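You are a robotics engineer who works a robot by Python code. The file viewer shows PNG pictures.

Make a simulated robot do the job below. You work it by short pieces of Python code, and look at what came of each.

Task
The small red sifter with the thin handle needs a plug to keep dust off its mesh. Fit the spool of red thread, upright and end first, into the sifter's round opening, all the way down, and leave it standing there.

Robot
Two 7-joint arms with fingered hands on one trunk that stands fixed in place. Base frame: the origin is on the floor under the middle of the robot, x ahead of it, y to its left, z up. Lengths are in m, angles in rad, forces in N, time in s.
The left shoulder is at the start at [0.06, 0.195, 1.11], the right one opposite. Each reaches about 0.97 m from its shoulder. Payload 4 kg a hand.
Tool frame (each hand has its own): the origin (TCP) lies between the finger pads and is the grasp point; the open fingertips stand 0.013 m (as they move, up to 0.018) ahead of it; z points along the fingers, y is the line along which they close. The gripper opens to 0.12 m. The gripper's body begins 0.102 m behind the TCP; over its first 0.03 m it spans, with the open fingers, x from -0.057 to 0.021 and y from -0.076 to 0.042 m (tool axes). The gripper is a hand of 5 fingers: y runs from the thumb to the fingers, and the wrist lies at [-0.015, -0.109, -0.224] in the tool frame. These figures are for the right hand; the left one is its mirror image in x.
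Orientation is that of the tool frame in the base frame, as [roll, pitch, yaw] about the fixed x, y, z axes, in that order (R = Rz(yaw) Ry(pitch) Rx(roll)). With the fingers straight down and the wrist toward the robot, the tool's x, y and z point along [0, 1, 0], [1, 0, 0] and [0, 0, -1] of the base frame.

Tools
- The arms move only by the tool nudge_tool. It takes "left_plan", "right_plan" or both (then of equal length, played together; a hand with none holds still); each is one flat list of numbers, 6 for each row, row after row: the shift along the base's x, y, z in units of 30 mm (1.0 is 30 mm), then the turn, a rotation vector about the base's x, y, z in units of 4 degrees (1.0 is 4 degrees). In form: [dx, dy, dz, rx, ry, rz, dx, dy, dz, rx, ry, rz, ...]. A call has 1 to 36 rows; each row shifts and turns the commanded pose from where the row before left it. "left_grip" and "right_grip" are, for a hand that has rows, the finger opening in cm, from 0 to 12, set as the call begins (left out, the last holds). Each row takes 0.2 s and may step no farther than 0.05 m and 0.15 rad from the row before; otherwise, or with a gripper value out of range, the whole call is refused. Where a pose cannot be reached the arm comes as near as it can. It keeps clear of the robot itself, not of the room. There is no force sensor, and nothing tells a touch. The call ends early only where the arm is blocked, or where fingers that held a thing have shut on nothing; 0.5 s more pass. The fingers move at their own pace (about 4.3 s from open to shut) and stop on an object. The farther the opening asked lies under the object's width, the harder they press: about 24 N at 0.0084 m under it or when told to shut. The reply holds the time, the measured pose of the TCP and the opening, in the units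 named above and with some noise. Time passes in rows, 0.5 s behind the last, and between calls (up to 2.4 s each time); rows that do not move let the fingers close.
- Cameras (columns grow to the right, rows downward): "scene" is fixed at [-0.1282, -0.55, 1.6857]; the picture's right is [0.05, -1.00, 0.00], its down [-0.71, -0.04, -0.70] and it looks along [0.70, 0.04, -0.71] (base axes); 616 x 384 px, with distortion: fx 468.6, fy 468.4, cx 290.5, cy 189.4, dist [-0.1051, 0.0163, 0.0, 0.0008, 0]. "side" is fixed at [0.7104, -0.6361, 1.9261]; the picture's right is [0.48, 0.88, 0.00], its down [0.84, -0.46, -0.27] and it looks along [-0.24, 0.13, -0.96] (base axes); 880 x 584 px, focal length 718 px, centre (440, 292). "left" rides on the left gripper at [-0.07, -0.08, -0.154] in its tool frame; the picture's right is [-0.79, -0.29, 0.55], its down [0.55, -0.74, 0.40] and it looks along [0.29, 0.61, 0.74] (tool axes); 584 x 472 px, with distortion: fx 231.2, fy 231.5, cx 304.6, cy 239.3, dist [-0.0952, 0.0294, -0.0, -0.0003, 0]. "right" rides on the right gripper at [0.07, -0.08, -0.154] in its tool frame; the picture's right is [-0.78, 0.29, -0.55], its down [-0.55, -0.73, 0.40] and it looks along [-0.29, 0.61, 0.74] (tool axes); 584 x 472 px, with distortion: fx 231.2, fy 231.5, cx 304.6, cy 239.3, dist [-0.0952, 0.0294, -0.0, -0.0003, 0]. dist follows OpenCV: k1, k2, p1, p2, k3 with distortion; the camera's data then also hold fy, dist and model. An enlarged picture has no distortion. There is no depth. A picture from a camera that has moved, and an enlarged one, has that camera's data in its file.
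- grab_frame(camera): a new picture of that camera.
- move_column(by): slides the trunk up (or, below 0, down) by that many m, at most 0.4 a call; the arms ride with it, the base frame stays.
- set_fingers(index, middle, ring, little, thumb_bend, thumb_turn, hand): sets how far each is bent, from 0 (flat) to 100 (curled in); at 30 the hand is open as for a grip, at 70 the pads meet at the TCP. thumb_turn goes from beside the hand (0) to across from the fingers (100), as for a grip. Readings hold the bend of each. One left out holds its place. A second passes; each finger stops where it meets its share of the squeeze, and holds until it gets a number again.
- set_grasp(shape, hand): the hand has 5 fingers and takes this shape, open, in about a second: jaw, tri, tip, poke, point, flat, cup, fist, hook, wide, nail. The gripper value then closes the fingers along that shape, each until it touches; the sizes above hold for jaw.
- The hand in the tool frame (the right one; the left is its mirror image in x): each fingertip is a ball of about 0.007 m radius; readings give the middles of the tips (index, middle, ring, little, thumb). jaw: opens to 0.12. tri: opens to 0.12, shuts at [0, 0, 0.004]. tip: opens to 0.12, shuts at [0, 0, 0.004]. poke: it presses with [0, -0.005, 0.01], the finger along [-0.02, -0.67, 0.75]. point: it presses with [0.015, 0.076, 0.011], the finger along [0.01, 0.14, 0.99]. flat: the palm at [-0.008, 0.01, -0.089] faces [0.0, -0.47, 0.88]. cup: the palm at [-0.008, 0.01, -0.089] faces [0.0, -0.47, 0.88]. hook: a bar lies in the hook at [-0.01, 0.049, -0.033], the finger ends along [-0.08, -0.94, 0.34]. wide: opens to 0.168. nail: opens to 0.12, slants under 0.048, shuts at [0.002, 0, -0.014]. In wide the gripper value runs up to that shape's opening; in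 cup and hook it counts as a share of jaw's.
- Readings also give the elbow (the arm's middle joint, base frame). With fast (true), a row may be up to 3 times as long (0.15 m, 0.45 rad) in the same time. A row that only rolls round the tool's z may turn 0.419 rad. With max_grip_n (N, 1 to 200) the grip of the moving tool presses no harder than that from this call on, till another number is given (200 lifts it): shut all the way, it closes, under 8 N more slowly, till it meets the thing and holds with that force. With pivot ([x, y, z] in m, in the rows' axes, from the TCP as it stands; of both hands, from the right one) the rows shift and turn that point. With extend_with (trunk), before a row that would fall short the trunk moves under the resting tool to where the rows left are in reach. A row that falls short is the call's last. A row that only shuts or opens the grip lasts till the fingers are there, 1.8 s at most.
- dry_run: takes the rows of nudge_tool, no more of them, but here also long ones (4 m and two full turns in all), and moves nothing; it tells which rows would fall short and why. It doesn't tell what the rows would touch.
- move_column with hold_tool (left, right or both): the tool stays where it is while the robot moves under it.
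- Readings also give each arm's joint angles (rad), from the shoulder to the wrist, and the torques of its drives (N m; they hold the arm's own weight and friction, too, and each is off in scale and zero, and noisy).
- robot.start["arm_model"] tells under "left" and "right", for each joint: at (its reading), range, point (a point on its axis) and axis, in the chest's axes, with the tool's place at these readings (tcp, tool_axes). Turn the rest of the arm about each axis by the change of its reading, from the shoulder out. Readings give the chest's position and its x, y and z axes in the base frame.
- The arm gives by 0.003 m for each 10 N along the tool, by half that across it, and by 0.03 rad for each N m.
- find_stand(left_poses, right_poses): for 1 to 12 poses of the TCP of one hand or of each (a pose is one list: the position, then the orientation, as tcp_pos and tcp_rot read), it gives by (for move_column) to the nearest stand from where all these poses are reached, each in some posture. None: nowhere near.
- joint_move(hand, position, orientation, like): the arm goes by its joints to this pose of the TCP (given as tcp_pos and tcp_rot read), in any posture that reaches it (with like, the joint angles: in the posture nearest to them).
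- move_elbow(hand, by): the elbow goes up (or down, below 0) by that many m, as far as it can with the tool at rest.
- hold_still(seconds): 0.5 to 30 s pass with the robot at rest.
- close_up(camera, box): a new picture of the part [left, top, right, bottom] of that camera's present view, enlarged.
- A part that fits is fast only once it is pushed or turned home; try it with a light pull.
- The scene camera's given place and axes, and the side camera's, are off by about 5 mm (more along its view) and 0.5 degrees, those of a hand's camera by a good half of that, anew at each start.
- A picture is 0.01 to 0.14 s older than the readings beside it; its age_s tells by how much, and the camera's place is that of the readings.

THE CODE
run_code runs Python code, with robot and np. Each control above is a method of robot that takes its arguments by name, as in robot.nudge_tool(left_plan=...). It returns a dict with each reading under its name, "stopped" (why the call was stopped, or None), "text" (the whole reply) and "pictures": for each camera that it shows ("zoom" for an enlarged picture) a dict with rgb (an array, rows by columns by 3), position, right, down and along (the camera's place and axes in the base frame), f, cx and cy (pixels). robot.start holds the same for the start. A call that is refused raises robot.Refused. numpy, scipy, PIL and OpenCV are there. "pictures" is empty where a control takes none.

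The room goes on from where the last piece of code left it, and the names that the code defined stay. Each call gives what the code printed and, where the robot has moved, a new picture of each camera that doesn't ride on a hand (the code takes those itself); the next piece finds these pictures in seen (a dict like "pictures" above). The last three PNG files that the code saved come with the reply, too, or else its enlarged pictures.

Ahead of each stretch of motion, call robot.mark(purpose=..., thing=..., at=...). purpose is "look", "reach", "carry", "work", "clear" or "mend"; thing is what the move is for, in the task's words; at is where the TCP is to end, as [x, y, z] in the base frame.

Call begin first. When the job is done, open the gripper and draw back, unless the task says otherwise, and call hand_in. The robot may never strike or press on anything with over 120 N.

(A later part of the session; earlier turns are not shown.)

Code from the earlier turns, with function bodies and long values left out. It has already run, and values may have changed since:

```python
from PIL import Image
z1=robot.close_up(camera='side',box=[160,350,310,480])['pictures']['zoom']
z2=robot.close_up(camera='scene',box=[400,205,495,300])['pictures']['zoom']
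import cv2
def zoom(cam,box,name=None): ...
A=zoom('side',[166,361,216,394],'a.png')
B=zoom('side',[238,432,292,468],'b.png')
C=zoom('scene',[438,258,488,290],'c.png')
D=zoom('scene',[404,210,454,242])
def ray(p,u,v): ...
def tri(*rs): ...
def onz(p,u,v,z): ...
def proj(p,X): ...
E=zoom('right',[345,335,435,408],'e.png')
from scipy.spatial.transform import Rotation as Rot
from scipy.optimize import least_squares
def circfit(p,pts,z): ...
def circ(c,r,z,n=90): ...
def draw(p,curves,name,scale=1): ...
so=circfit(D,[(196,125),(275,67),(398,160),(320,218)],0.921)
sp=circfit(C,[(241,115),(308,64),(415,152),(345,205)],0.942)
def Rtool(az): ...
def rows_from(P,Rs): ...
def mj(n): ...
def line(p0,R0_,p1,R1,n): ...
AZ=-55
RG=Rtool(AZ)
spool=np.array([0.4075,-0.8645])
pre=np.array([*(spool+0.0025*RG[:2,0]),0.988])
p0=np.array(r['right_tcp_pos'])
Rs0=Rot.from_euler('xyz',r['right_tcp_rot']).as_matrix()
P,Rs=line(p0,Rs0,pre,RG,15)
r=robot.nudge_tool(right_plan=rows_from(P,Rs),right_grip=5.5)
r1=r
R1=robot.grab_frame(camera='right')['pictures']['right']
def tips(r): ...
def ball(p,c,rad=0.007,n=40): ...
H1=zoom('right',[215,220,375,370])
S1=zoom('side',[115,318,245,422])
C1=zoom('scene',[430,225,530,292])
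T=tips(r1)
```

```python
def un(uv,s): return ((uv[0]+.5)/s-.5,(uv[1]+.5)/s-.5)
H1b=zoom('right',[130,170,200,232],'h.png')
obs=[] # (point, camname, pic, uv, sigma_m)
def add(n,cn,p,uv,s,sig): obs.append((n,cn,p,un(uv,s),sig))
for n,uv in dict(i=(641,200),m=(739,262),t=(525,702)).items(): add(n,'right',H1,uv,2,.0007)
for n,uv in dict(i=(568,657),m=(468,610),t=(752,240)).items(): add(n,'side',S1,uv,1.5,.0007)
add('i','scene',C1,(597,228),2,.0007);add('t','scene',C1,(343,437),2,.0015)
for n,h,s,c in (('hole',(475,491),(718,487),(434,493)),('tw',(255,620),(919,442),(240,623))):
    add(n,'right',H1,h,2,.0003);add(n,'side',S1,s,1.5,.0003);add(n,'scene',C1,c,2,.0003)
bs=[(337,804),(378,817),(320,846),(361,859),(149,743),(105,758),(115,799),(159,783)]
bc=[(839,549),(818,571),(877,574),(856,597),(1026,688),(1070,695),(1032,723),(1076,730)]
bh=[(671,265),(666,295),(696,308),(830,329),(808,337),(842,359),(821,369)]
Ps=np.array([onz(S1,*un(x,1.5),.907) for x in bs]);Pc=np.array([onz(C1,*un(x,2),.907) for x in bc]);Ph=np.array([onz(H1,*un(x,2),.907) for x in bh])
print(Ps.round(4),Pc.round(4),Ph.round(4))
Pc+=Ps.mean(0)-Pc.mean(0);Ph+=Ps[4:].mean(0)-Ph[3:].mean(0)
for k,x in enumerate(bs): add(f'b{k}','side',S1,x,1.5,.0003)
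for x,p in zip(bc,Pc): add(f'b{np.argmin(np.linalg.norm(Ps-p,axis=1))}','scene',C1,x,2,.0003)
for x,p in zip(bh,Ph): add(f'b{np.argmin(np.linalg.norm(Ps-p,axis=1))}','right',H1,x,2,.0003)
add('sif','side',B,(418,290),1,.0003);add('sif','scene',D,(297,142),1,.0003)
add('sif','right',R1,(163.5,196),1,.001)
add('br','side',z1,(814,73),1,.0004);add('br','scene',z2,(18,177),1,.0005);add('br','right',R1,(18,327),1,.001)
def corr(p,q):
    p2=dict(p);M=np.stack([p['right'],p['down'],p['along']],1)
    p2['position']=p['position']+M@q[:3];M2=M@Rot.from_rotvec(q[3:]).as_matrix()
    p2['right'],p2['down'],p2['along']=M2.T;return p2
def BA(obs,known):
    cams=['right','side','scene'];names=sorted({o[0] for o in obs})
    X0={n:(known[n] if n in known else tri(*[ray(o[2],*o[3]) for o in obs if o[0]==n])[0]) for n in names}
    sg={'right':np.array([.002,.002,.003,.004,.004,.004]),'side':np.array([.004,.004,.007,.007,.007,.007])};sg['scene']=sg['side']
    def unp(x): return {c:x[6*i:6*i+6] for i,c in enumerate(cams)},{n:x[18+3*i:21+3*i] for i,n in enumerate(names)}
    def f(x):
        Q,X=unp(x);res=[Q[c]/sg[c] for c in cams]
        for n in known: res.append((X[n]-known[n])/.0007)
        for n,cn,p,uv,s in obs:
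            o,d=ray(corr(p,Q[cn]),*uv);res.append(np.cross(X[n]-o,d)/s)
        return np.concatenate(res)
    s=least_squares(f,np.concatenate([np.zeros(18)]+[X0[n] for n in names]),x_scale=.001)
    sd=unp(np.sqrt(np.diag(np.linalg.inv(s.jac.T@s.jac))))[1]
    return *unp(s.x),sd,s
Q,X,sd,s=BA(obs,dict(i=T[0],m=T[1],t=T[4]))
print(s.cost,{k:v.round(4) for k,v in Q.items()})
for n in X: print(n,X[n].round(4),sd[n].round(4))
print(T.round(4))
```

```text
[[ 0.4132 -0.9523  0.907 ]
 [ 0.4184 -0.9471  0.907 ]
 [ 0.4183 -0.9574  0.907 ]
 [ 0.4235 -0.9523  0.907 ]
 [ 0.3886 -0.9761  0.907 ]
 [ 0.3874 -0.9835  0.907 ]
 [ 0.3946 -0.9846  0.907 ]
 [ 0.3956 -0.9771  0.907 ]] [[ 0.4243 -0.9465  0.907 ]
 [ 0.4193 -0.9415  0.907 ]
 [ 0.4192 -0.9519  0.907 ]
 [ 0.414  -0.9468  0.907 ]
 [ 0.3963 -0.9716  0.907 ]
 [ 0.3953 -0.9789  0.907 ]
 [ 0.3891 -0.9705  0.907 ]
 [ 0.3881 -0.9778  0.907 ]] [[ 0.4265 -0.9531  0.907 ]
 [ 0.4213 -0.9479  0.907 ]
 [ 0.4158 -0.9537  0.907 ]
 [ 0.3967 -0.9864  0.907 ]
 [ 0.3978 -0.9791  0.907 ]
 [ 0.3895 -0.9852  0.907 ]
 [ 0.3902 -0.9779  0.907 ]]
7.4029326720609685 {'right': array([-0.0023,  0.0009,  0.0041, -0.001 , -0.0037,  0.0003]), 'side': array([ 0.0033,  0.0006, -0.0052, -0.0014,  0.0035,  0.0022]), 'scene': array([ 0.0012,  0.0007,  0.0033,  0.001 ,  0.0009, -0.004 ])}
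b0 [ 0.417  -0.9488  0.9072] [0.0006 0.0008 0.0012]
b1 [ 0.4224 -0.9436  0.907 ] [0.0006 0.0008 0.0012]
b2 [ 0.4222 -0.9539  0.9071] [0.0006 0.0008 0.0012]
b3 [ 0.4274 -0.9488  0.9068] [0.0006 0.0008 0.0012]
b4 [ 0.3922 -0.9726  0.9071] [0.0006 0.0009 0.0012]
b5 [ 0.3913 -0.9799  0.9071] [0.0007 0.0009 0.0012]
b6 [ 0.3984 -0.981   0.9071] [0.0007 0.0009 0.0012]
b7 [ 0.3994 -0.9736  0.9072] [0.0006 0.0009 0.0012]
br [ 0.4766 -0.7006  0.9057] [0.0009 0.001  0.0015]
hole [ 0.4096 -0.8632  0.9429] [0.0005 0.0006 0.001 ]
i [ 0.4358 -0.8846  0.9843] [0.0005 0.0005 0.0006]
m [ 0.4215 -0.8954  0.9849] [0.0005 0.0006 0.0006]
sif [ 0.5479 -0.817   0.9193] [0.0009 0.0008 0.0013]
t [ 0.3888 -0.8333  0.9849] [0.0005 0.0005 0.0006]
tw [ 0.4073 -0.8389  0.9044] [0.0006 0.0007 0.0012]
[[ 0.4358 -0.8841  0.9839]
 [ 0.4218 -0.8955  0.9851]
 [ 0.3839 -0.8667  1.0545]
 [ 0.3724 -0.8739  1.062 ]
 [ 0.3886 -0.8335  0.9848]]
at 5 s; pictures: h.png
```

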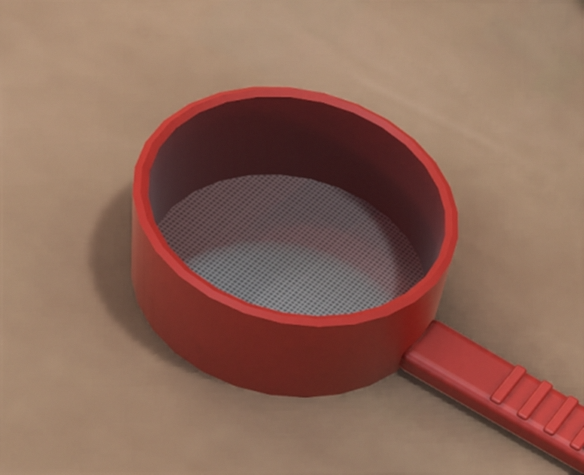

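```python
def cp(p,cn): return corr(p,Q[cn])
def totool(r,X):
    R=Rot.from_euler('xyz',r['right_tcp_rot']).as_matrix();return (X-np.array(r['right_tcp_pos']))@R
for n,h,s_ in(('thumb IP',(545,758),(775,165)),('index DIP',(686,47),(535,740))):
    x,e=tri(ray(cp(H1,'right'),*un(h,2)),ray(cp(S1,'side'),*un(s_,1.5)));print(n,totool(r1,x).round(4),e)
print(totool(r1,X['hole']))
print(circfit(cp(H1b,'right'),[(134,185),(268,87),(458,228),(325,326)],0.920))
print(circfit(cp(B,'side'),[(209,305),(430,77),(627,275),(410,503)],0.920))
print(circfit(cp(D,'scene'),[(196,125),(275,67),(398,160),(320,218)],0.920))
zoom('right',[262,308,342,378],'h.png');zoom('side',[160,320,210,355],'s.png');None
```

```text
thumb IP [ 0.0079 -0.0459 -0.0218] [np.float64(0.0002753204998825955), np.float64(0.0002753204998827467)]
index DIP [ 0.0179  0.0465 -0.0134] [np.float64(9.434418181911963e-05), np.float64(9.434418181908435e-05)]
[-6.90969692e-05  1.84333194e-03  4.63427278e-02]
(array([ 0.5475, -0.817 ,  0.0179]), np.float64(1e-05))
(array([ 0.5479, -0.8169,  0.0179]), np.float64(0.0))
(array([ 0.5473, -0.8167,  0.018 ]), np.float64(4e-05))
at 5 s; pictures: h.png, s.png
```

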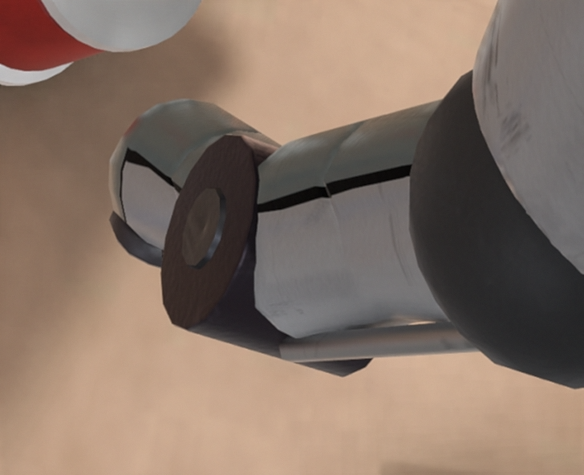

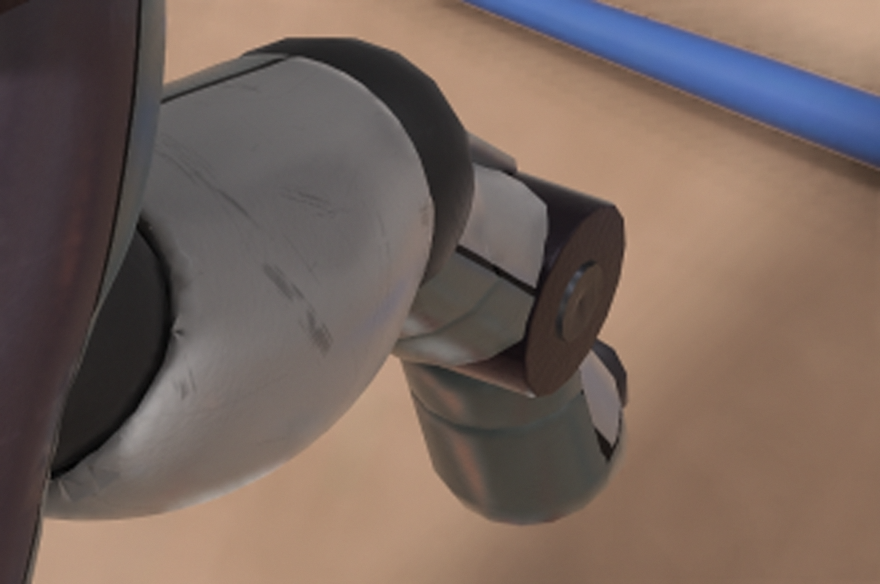

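```python
def shift(d,n,rv=(0,0,0),**kw):
    P,Rs=line(np.zeros(3),np.eye(3),np.array(d,float),Rot.from_rotvec(rv).as_matrix(),n)
    return robot.nudge_tool(right_plan=rows_from(P,Rs),**kw)
def show(r):
    print(r['stopped'],*[f"\n {k}: {r[k]}" for k in('clock','right_tcp_pos','right_tcp_rot','right_finger_gap','right_fingertips','right_joint torques')])
robot.mark(purpose='reach',thing='spool of red thread',at=[0.409,-0.8624,0.9365])
r=shift([0.0002,-0.0008,-0.0527],6,right_grip=4.4);show(r)
r2=robot.nudge_tool(right_plan=[0]*6,right_grip=0,max_grip_n=9);show(r2)
H2=zoom('right',[215,220,375,370],'h.png');S2=zoom('side',[150,345,240,410],'s.png');C2=zoom('scene',[430,250,500,297],'c.png')
```

```text
None 
 clock: 7.1 
 right_tcp_pos: [0.4098, -0.863, 0.9371] 
 right_tcp_rot: [-3.14, 0.004, 0.616] 
 right_finger_gap: 0.0428 
 right_fingertips: [[0.0096, 0.0291, 0.0041], [-0.0092, 0.0286, 0.0054], [-0.0244, -0.0108, -0.0658], [-0.0369, -0.0096, -0.0722], [0.0001, -0.0297, 0.0043]] 
 right_joint torques: [-4.06, -24.33, -0.89, -9.47, -0.63, -0.84, -0.06]
None 
 clock: 9.4 
 right_tcp_pos: [0.4095, -0.863, 0.9368] 
 right_tcp_rot: [-3.14, 0.004, 0.616] 
 right_finger_gap: 0.0108 
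 right_fingertips: [[0.0091, 0.012, 0.0061], [-0.0085, 0.0093, 0.0042], [-0.0237, -0.0096, -0.0738], [-0.0365, -0.0087, -0.0795], [-0.0007, -0.0143, 0.0039]] 
 right_joint torques: [-4.66, -24.71, -0.91, -9.7, -0.74, -0.77, -0.03]
at 9 s; pictures: scene, side, h.png, s.png, c.png
```

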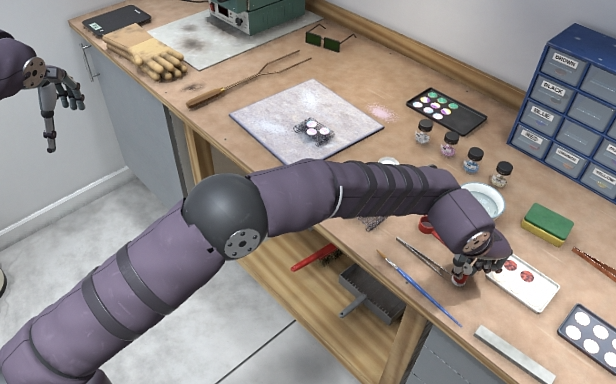

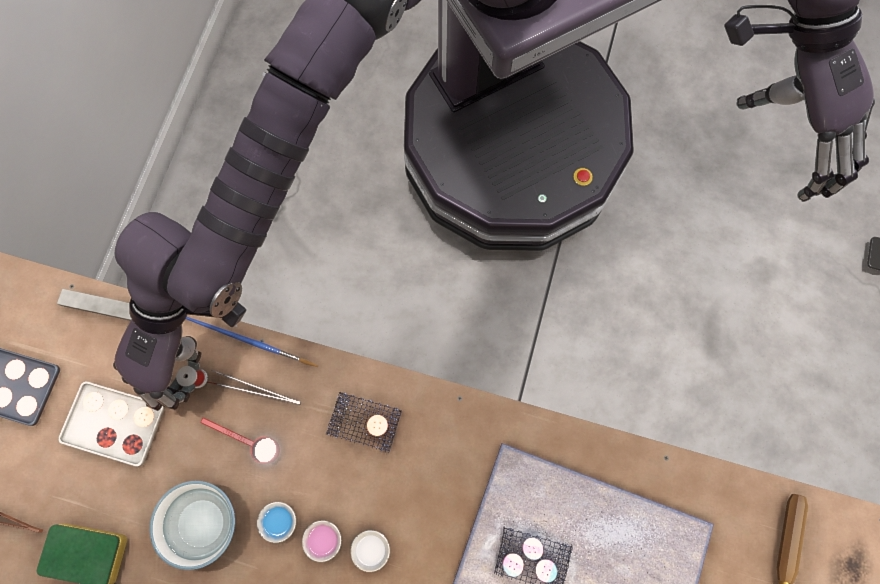

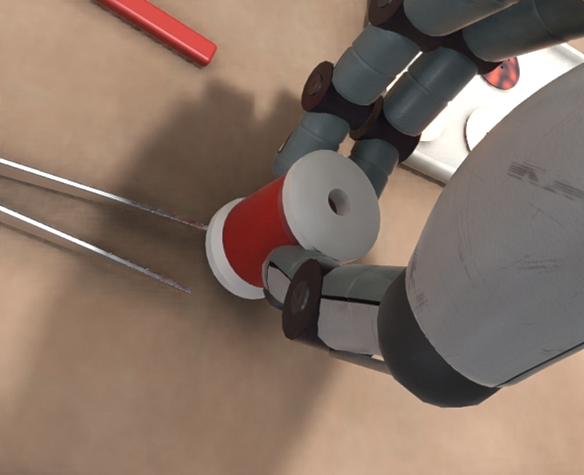

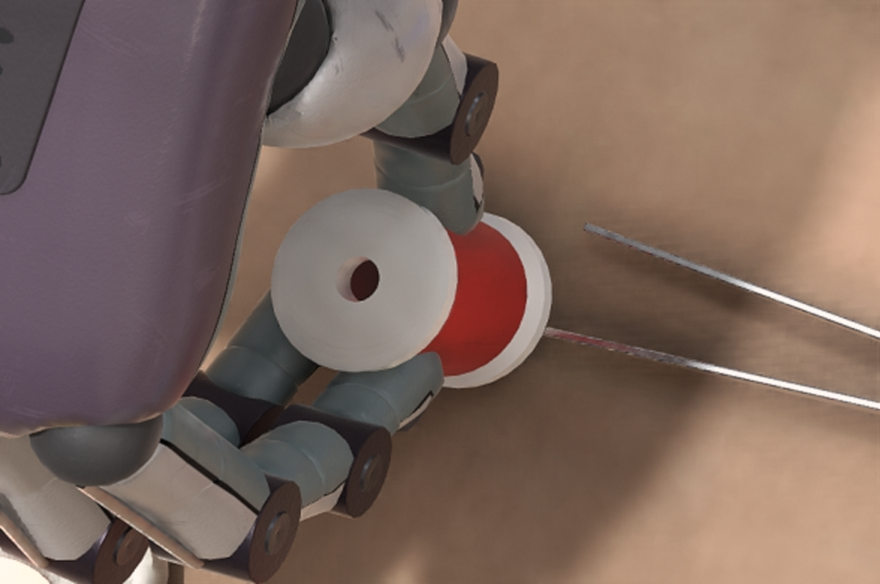

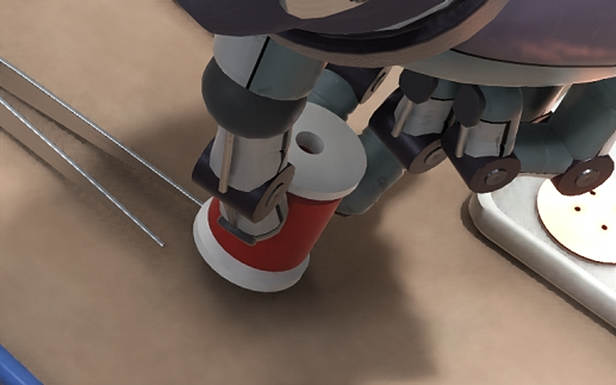

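```python
x,e=tri(ray(cp(H2,'right'),339,202),ray(cp(S2,'side'),358,278),ray(cp(C2,'scene'),309,143));print(x,e,totool(r2,x))
T2=tips(r2)
H2b=zoom('right',[245,245,345,335]);S2b=zoom('side',[160,352,220,402]);C2b=zoom('scene',[438,256,488,290])
for p,cn,n,s_ in((H2b,'right','h.png',2),(S2b,'side','s.png',1.5),(C2b,'scene','c.png',2)):
    p=cp(p,cn)
    draw(p,[ball(p,T2[0]),ball(p,T2[1]),ball(p,T2[4]),circ(X['hole'],0.014,0.9412),circ(X['hole'],0.014,0.9003)],n,s_)
```

```text
[ 0.41020256 -0.86378349  0.94626505] [np.float64(0.0002694999410310328), np.float64(0.00011066403033068048), np.float64(0.00018252695880532685)] [ 8.28887008e-05  1.03032638e-03 -9.46710541e-03]
at 9 s; pictures: h.png, s.png, c.png
```

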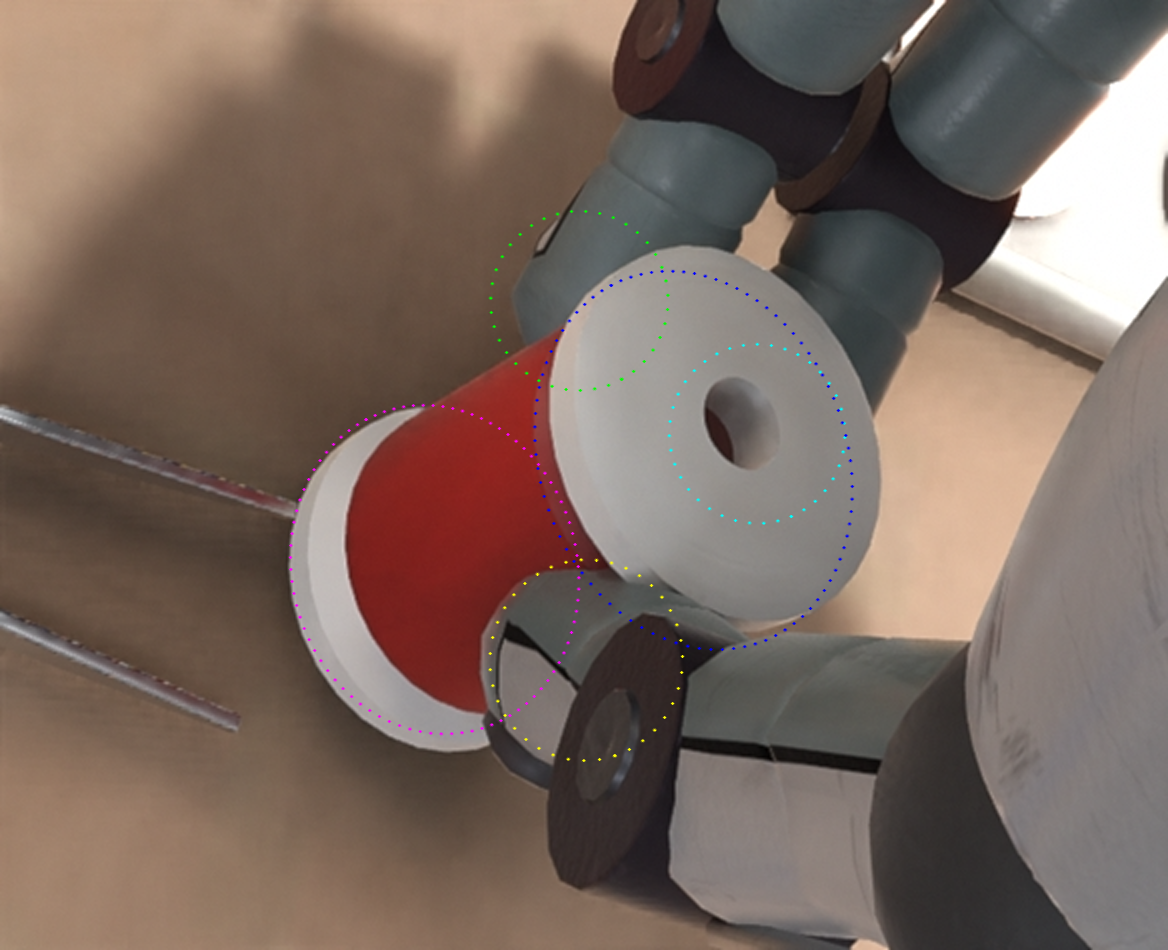

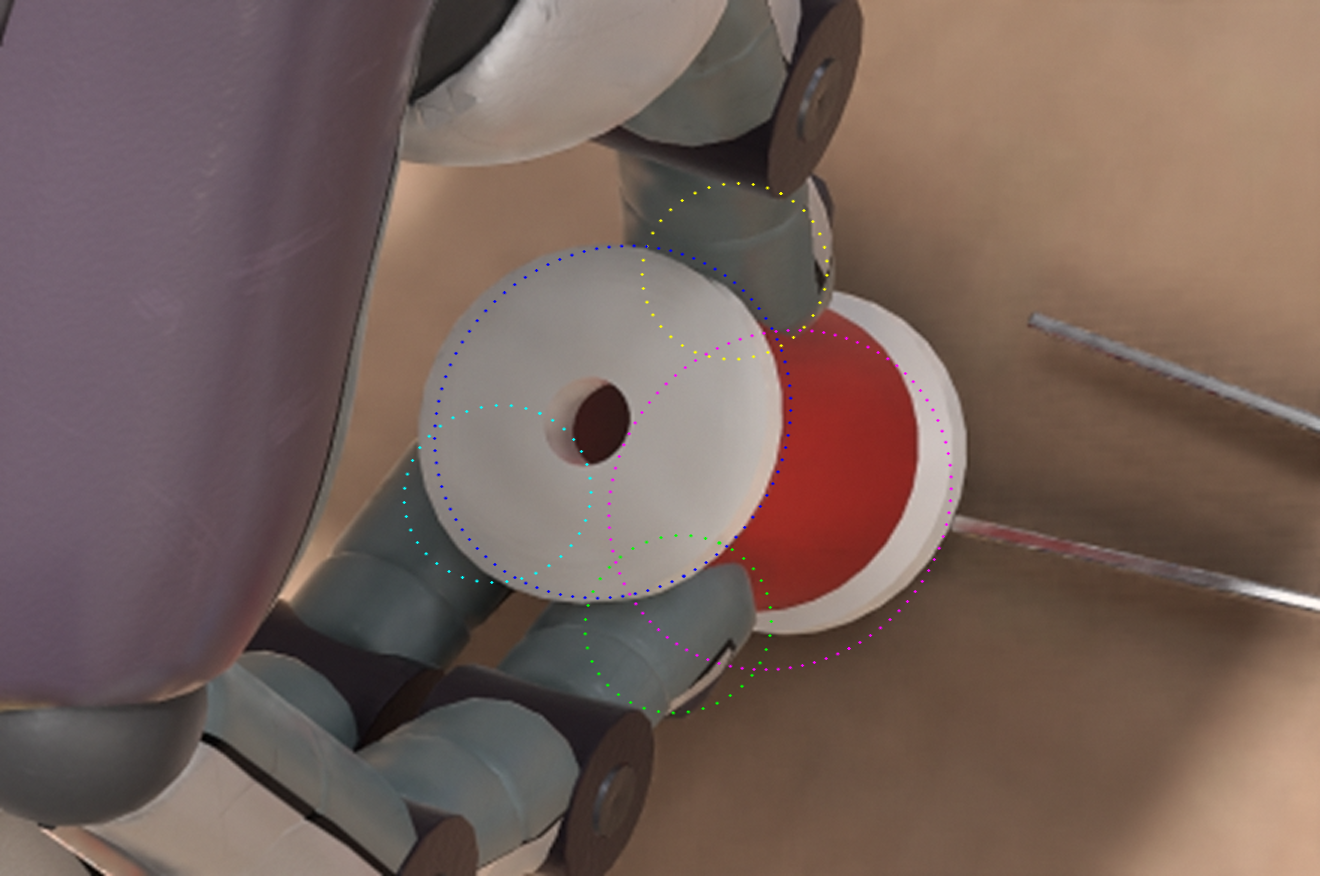

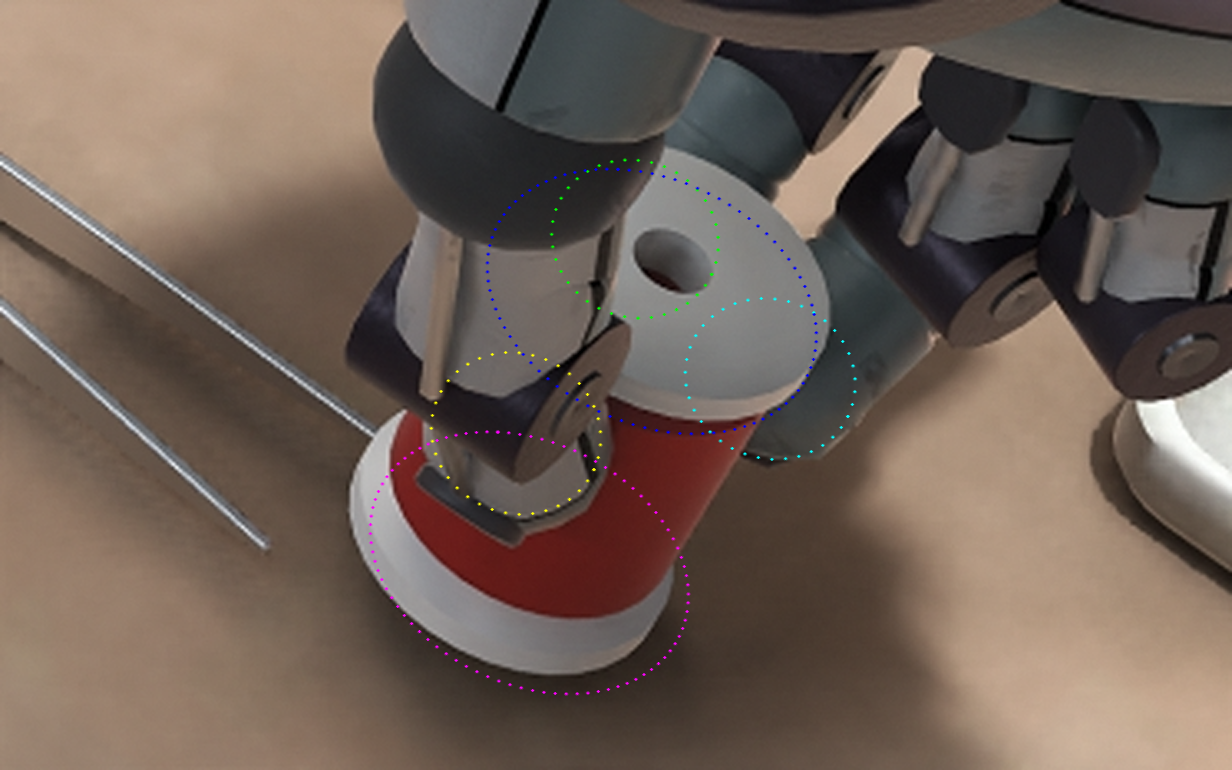

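```python
def axis(q): 
    a=np.array([q[3],q[4],1.]);return a/np.linalg.norm(a)
def spres(q,items,HT,HH,RF):
    a=axis(q);res=[]
    for p,kind,pts,s_ in items:
        for uv in pts:
            o,d=ray(p,*un(uv,s_))
            if kind=='hole': res+=list(np.cross(q[:3]+a*HH-o,d)*2)
            else:
                c=q[:3]+a*{'bot':0,'top':HT}[kind];x=o+d*((c-o)@a)/(d@a);res.append(np.linalg.norm(x-c)-RF)
    return np.array(res)
it0=[(cp(A,'side'),'bot',[(688,330),(660,420),(600,476),(520,496)],1),(cp(A,'side'),'top',[(216,285),(395,107),(262,170),(250,378)],1),(cp(A,'side'),'hole',[(374,267)],1),
(cp(C,'scene'),'bot',[(357,520),(385,595),(460,662),(560,688),(640,668)],2),(cp(C,'scene'),'top',[(615,127),(720,155),(800,228),(831,305),(520,158)],2),(cp(C,'scene'),'hole',[(329,130)],1),
(cp(H1,'right'),'bot',[(287,540),(305,595),(360,623),(300,487)],2),(cp(H1,'right'),'top',[(465,402),(553,500),(530,435),(520,575)],2),(cp(H1,'right'),'hole',[(475,491)],2)]
s0=least_squares(lambda q:spres(q,it0,*q[5:]),[.4096,-.8632,.9,0,0,.041,.0425,.014],x_scale=.001);print(s0.x.round(4),np.abs(s0.fun).max())
MOD=s0.x[5:]
def spfit(items,q0):
    s=least_squares(lambda q:spres(q,items,*MOD),q0,x_scale=.001);print('fit',s.x.round(4),'max',np.abs(s.fun).max().round(5),'tilt deg',np.degrees(np.arccos(axis(s.x)[2])).round(2));return s.x
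h,sd_,c=cp(H2b,'right'),cp(S2b,'side'),cp(C2b,'scene')
it2=[(h,'bot',[(291,570),(302,640),(345,705),(400,742),(305,490),(350,435)],2),(h,'top',[(690,246),(760,265),(830,335),(879,470),(860,560)],2),(h,'hole',[(742,423)],2),
(sd_,'bot',[(966,450),(940,545),(880,610),(800,634),(940,360)],1.5),(sd_,'top',[(419,430),(445,335),(520,267),(440,520),(510,586)],1.5),(sd_,'hole',[(588,421)],1.5),
(c,'bot',[(350,500),(375,575),(450,648),(550,675),(640,648)],2),(c,'top',[(700,160),(770,205),(820,270)],2),(c,'hole',[(673,261)],2)]
q2=spfit(it2,[.4096,-.8632,.903,0,0]);print(totool(r2,q2[:3]))
```

```text
[ 4.098e-01 -8.633e-01  9.002e-01 -5.000e-03  3.000e-04  4.160e-02
  4.250e-02  1.400e-02] 0.00043996718408907155
fit [ 0.4088 -0.86    0.9039  0.0354 -0.0913] max 0.00056 tilt deg 5.59
[ 0.00124486 -0.00278815  0.03293214]
at 9 s; pictures: none, as the robot has not moved
```

```python
SIF=np.array([0.5476,-0.8169])
a=axis(q2);rv=np.cross(a,[0,0,1]);rv*=np.arccos(a[2])/np.linalg.norm(rv)
b0=q2[:3];b3=np.array([*SIF,0.929]);b1=b0+[0,0,0.065];b2=b3+[-0.01,-0.003,0.03]
off=np.array(r2['right_tcp_pos'])-b0
P=[];Rs=[]
for t in mj(13):
    b=(1-t)**3*b0+3*t*(1-t)**2*b1+3*t*t*(1-t)*b2+t**3*b3
    Rk=Rot.from_rotvec(rv*t*t*(3-2*t)).as_matrix();P.append(b+Rk@off);Rs.append(Rk)
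print(P[-1])
robot.mark(purpose='carry',thing='spool of red thread',at=[float(P[-1][0]),float(P[-1][1]),0.936])
r3=robot.nudge_tool(right_plan=rows_from(P,Rs));show(r3)
H3=zoom('right',[230,250,340,345]);S3=zoom('side',[228,422,292,470]);C3=zoom('scene',[402,195,462,240])
for p,n,s_ in((H3,'h.png',2),(S3,'s.png',1.5),(C3,'c.png',2)): draw(p,[],n,s_)
```

```text
[ 0.54716855 -0.81685592  0.96207055]
None 
 clock: 12.5 
 right_tcp_pos: [0.546, -0.8162, 0.9622] 
 right_tcp_rot: [3.046, 0.029, 0.61] 
 right_finger_gap: 0.0113 
 right_fingertips: [[0.0091, 0.012, 0.0061], [-0.0079, 0.0102, 0.004], [-0.0237, -0.0063, -0.0794], [-0.0377, -0.0075, -0.0836], [-0.0003, -0.0135, 0.0028]] 
 right_joint torques: [-6.79, -23.53, -2.47, -9.26, -0.84, -0.92, 0.0]
at 12 s; pictures: scene, side, h.png, s.png, c.png
```

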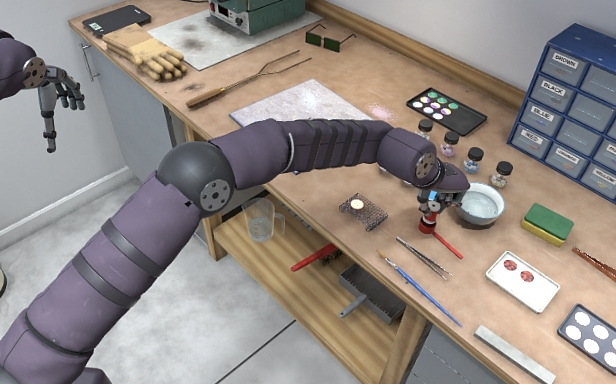

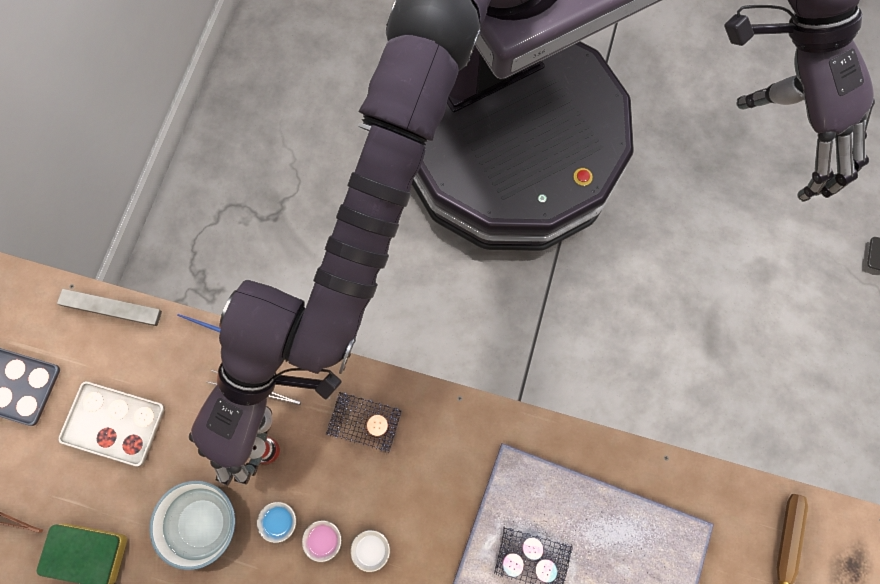

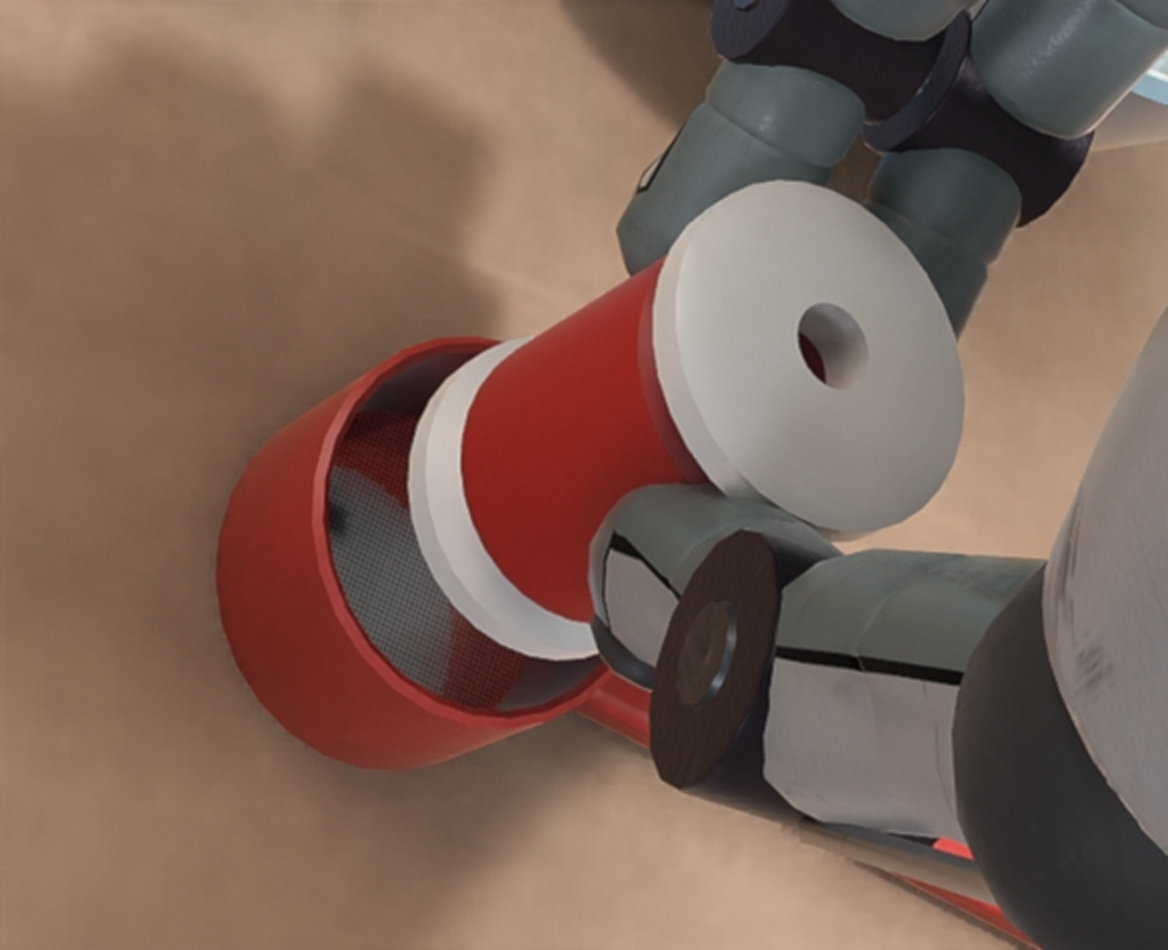

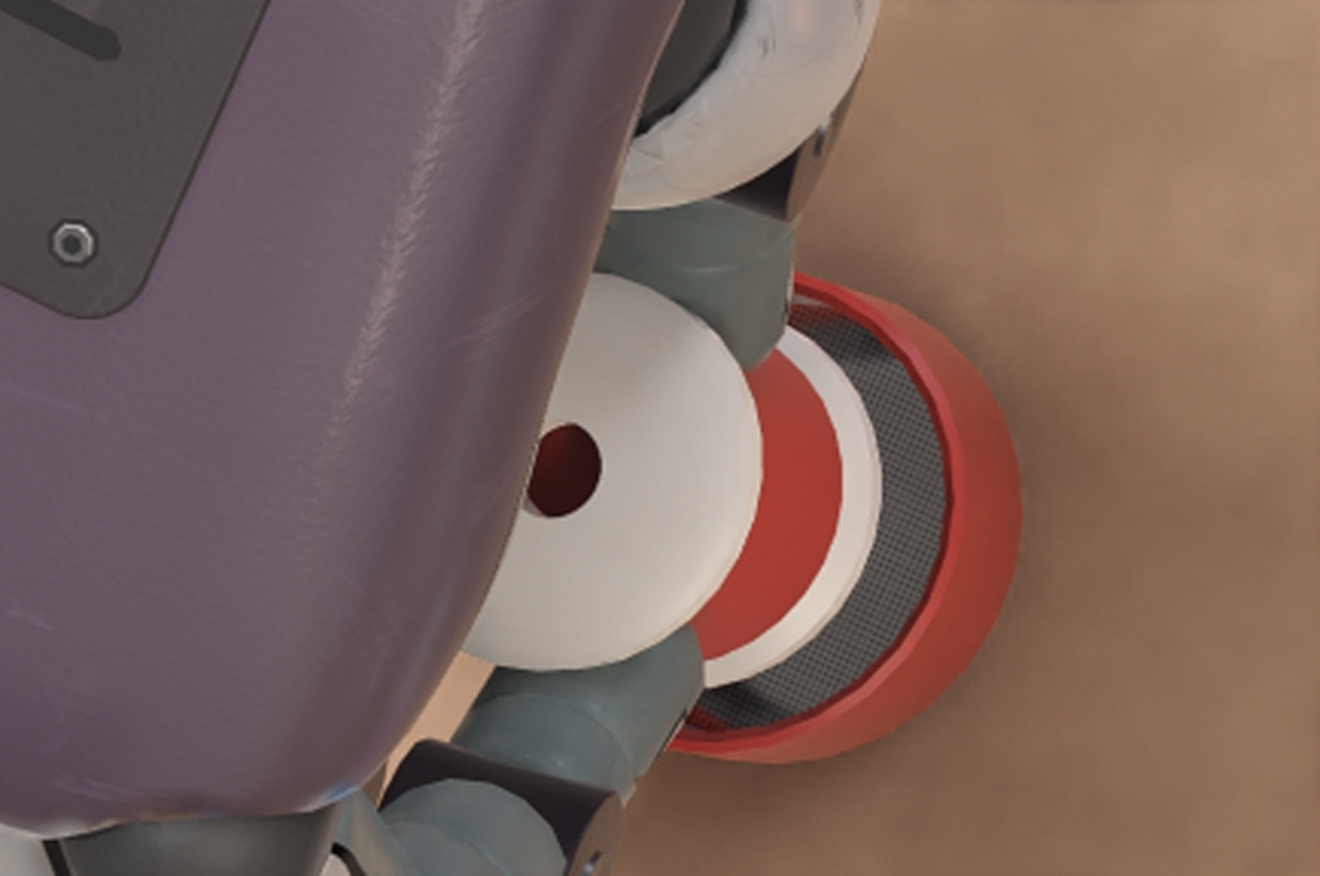

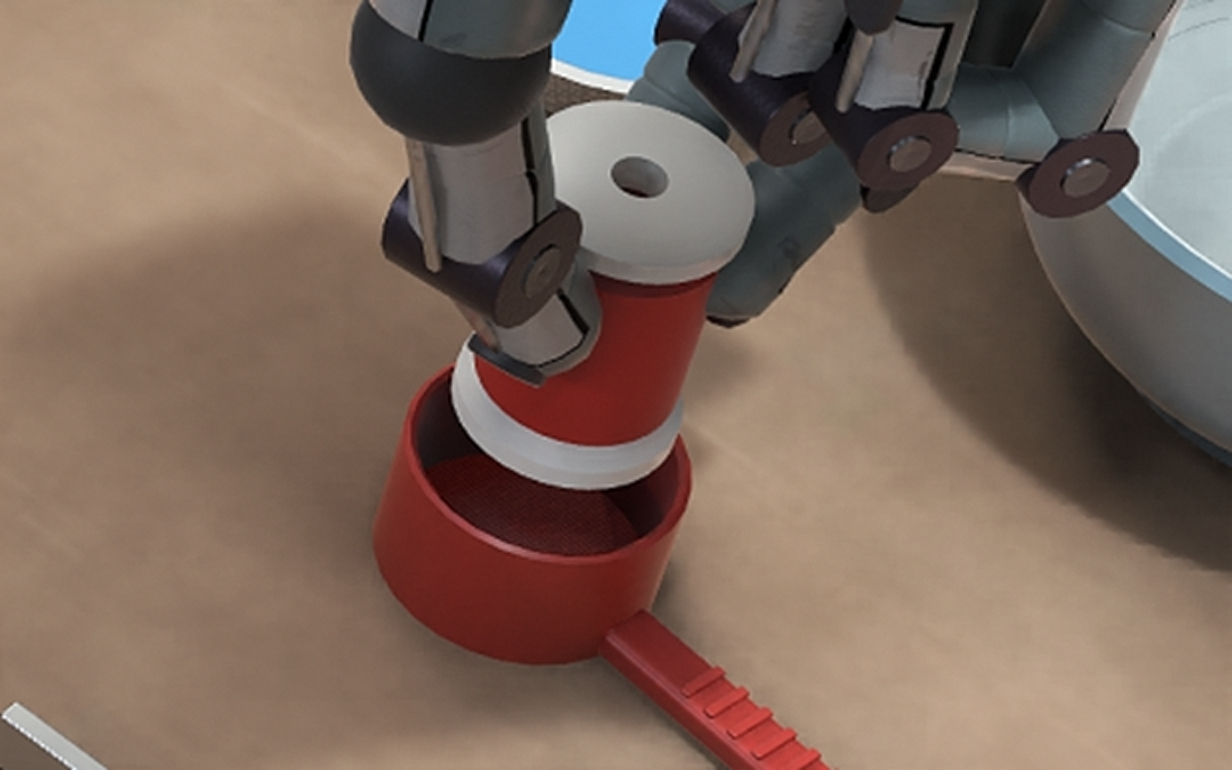

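```python
h,sd_,c=cp(H3,'right'),cp(S3,'side'),cp(C3,'scene')
print('rim hand',circfit(h,[un(x,2) for x in[(326,510),(345,428),(400,367),(355,620),(420,688),(500,714)]],.920))
print('rim side',circfit(sd_,[un(x,1.5) for x in[(950,490),(925,385),(850,310),(915,625),(830,712),(720,741)]],.920))
print('rim scene',circfit(c,[un(x,2) for x in[(416,430),(440,494),(500,538),(580,554),(650,534),(679,480)]],.920))
it3=[(h,'bot',[(409,480),(420,550),(465,618),(520,653),(560,660),(425,405)],2),(h,'top',[(790,180),(860,203),(925,280),(963,390),(940,485)],2),(h,'hole',[(833,346)],2),
(sd_,'bot',[(882,490),(862,575),(800,650),(730,683),(855,395)],1.5),(sd_,'top',[(620,275),(700,322),(762,460),(720,590),(560,669)],1.5),(sd_,'hole',[(555,470)],1.5),
(c,'bot',[(452,400),(475,443),(530,480),(590,490),(650,472)],2),(c,'top',[(610,100),(680,115),(735,155),(754,200)],2),(c,'hole',[(640,177)],2)]
q3=spfit(it3,[*SIF,.929,0,0]);print(totool(r3,q3[:3]), SIF-q3[:2])
print(tips(r3).round(4))
print('nail corner',tri(ray(h,*un((591,622),2)),ray(c,*un((470,345),2))))
for p,n,s_ in((h,'h.png',2),(sd_,'s.png',1.5),(c,'c.png',2)): draw(p,[circ(SIF,.0165,.920),circ(q3,.014,q3[2]),circ(q3,.014,.920)],n,s_)
```

```text
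rim hand (array([ 0.5472, -0.8189,  0.0168]), np.float64(6e-05))
rim side (array([ 0.548 , -0.817 ,  0.0171]), np.float64(0.00019))
rim scene (array([ 0.5475, -0.8167,  0.0165]), np.float64(0.00014))
fit [ 0.5472 -0.8174  0.9302  0.0113  0.007 ] max 0.00203 tilt deg 0.76
[ 0.0011968  -0.00137273  0.03197677] [0.00041344 0.00052722]
[[ 0.5605 -0.8213  0.957 ]
 [ 0.5455 -0.8294  0.9594]
 [ 0.5205 -0.8171  1.0413]
 [ 0.5082 -0.8238  1.0458]
 [ 0.5381 -0.8056  0.9581]]
nail corner (array([ 0.53796591, -0.80004763,  0.95180172]), [np.float64(0.001287391379369357), np.float64(0.0012873913793694737)])
at 12 s; pictures: h.png, s.png, c.png
```

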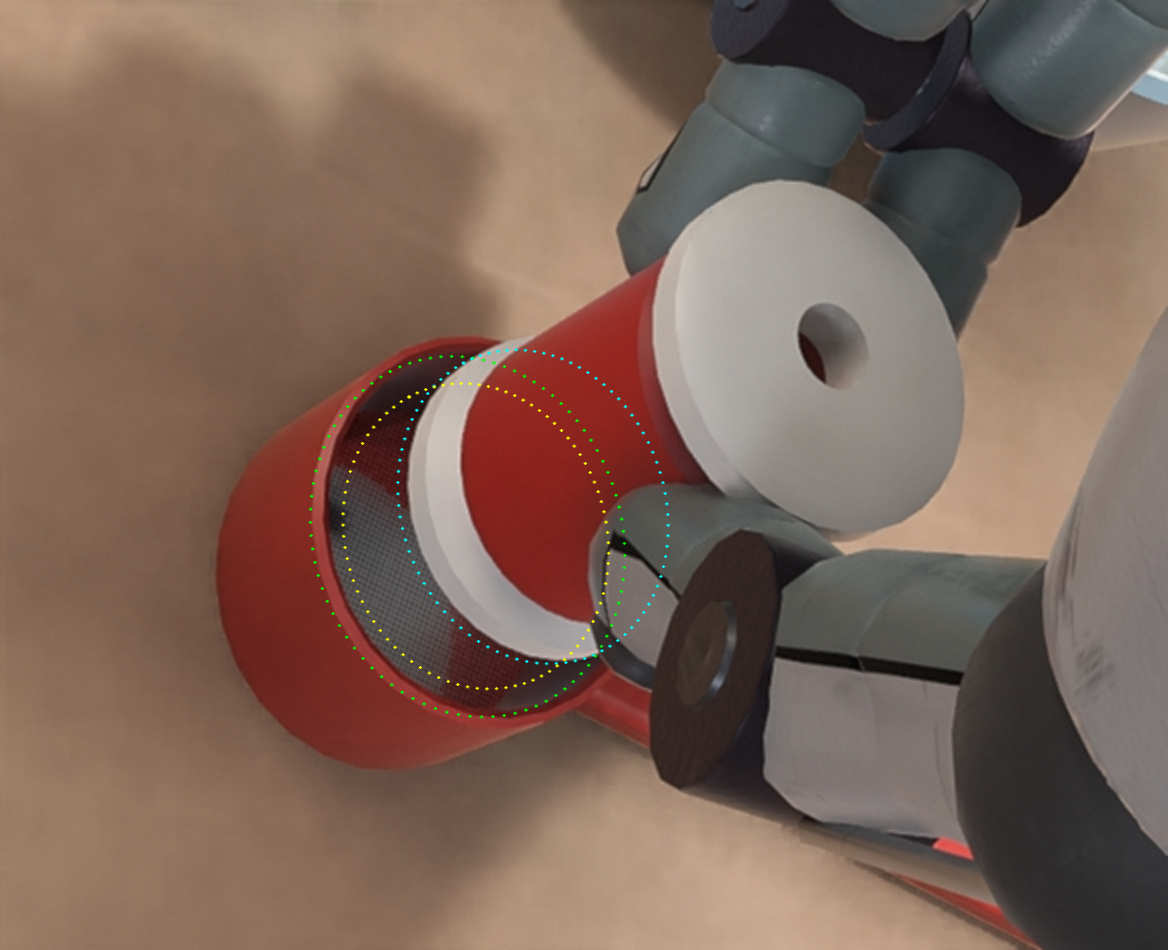

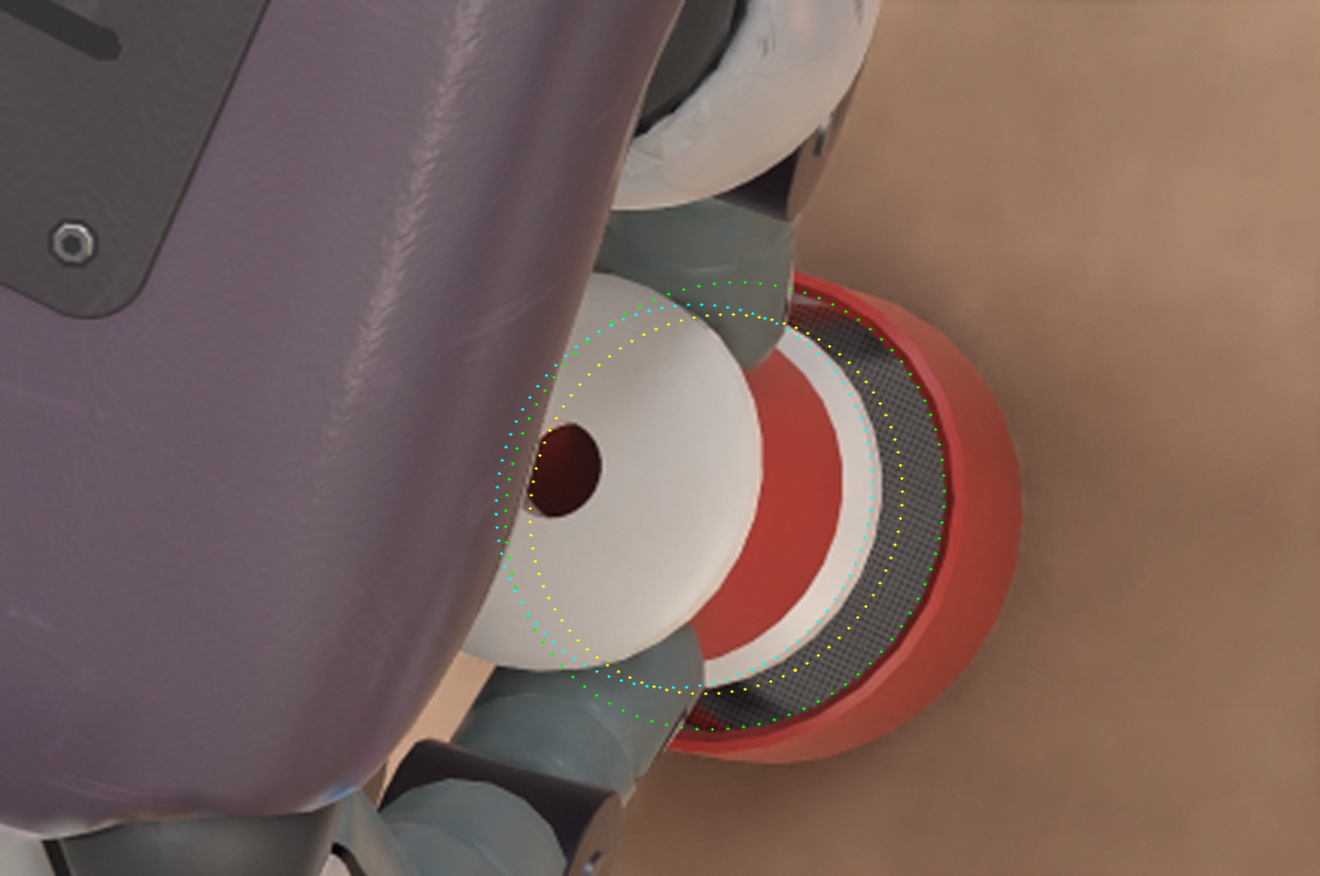

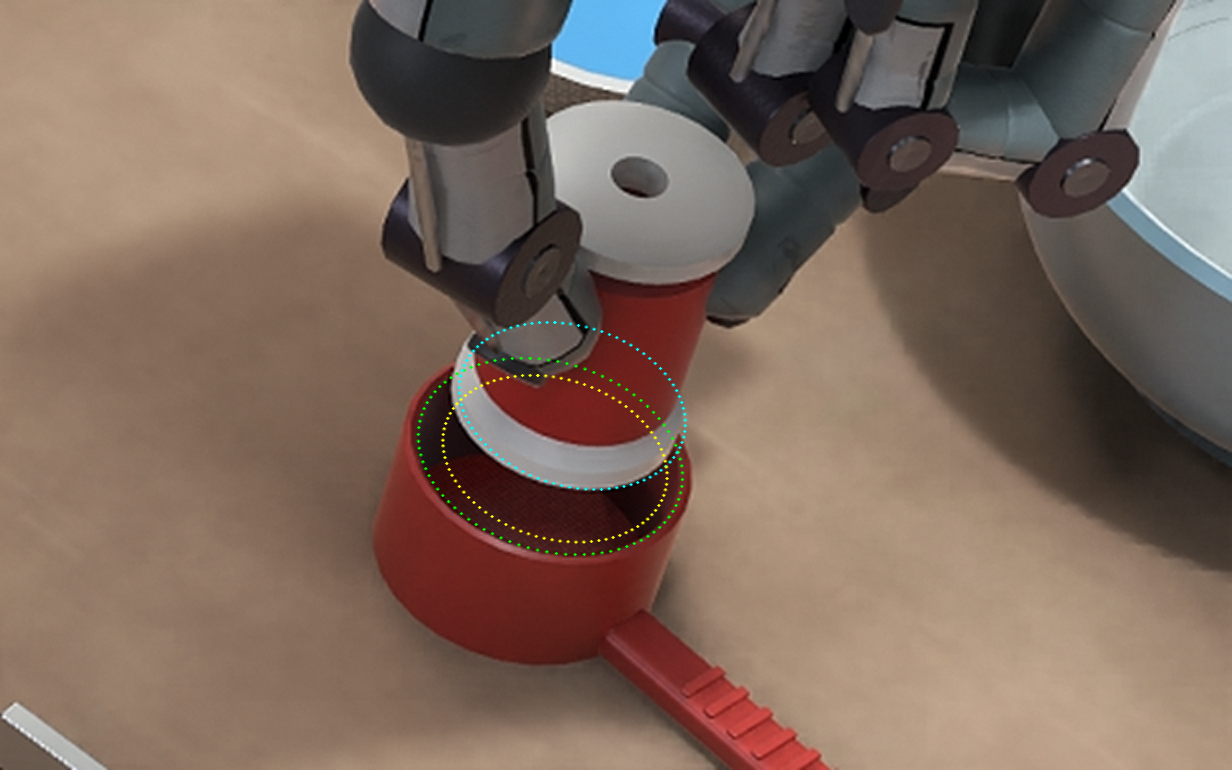

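```python
h2=dict(h);h2['position']=h['position']+np.array([0.0004,0.002,0])
it3b=[((h2 if p is h else p),*rest) for p,*rest in it3]
q3=spfit(it3b,[*SIF,.929,0,0]);print(SIF-q3[:2])
spfit(it3[3:],[*SIF,.929,0,0])
print('nail corner',tri(ray(h2,*un((591,622),2)),ray(c,*un((470,345),2))))
# depth of the mesh from the earlier picture of the empty sifter
for z in(.900,.901,.902,.903):
    print(z,circfit(cp(H1b,'right'),[(160,216),(200,186),(260,174),(340,191),(400,232),(422,262)],z),circfit(cp(D,'scene'),[un(x,2) for x in[(425,299),(470,284),(530,281),(620,300),(690,350),(722,395)]],z))
```

```text
fit [ 0.5475 -0.8169  0.9293  0.0112 -0.0036] max 0.00084 tilt deg 0.68
[ 1.47212122e-04 -2.50146108e-05]
fit [ 0.5476 -0.8169  0.929   0.0118 -0.0018] max 0.00058 tilt deg 0.68
nail corner (array([ 0.53840393, -0.79968334,  0.95069746]), [np.float64(0.0005365371163830966), np.float64(0.0005365371163829799)])
0.9 (array([ 0.5476, -0.8168,  0.0171]), np.float64(0.00018)) (array([ 0.5487, -0.8173,  0.0164]), np.float64(0.00023))
0.901 (array([ 0.5471, -0.8165,  0.017 ]), np.float64(0.00018)) (array([ 0.5479, -0.817 ,  0.0164]), np.float64(0.00023))
0.902 (array([ 0.5466, -0.8163,  0.0169]), np.float64(0.00018)) (array([ 0.547 , -0.8166,  0.0164]), np.float64(0.00023))
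0.903 (array([ 0.546 , -0.816 ,  0.0168]), np.float64(0.00017)) (array([ 0.5461, -0.8163,  0.0164]), np.float64(0.00023))
at 12 s; pictures: none, as the robot has not moved
```

```python
robot.mark(purpose='carry',thing='spool of red thread',at=[0.546,-0.8162,0.9342])
r4=shift([-0.0001,0.0001,-0.028],8);show(r4)
H4=zoom('right',[230,250,340,345]);S4=zoom('side',[228,422,292,470]);C4=zoom('scene',[402,195,462,240])
h,sd_,c=cp(H4,'right'),cp(S4,'side'),cp(C4,'scene');h['position']=h['position']+np.array([0.0004,0.002,0])
for p,n,s_ in((h,'h.png',2),(sd_,'s.png',1.5),(c,'c.png',2)): draw(p,[circ(SIF,.018,.920),circ(SIF,.014,.901+MOD[0])],n,s_)
```

```text
None 
 clock: 14.5 
 right_tcp_pos: [0.5476, -0.8173, 0.9366] 
 right_tcp_rot: [3.044, 0.028, 0.61] 
 right_finger_gap: 0.0113 
 right_fingertips: [[0.009, 0.0101, 0.0044], [-0.0095, 0.0091, 0.0031], [-0.0237, -0.0063, -0.0794], [-0.0377, -0.0075, -0.0836], [-0.0003, -0.0135, 0.0028]] 
 right_joint torques: [-5.38, -22.03, -1.83, -7.68, -0.72, -0.44, -0.04]
at 15 s; pictures: scene, side, h.png, s.png, c.png
```

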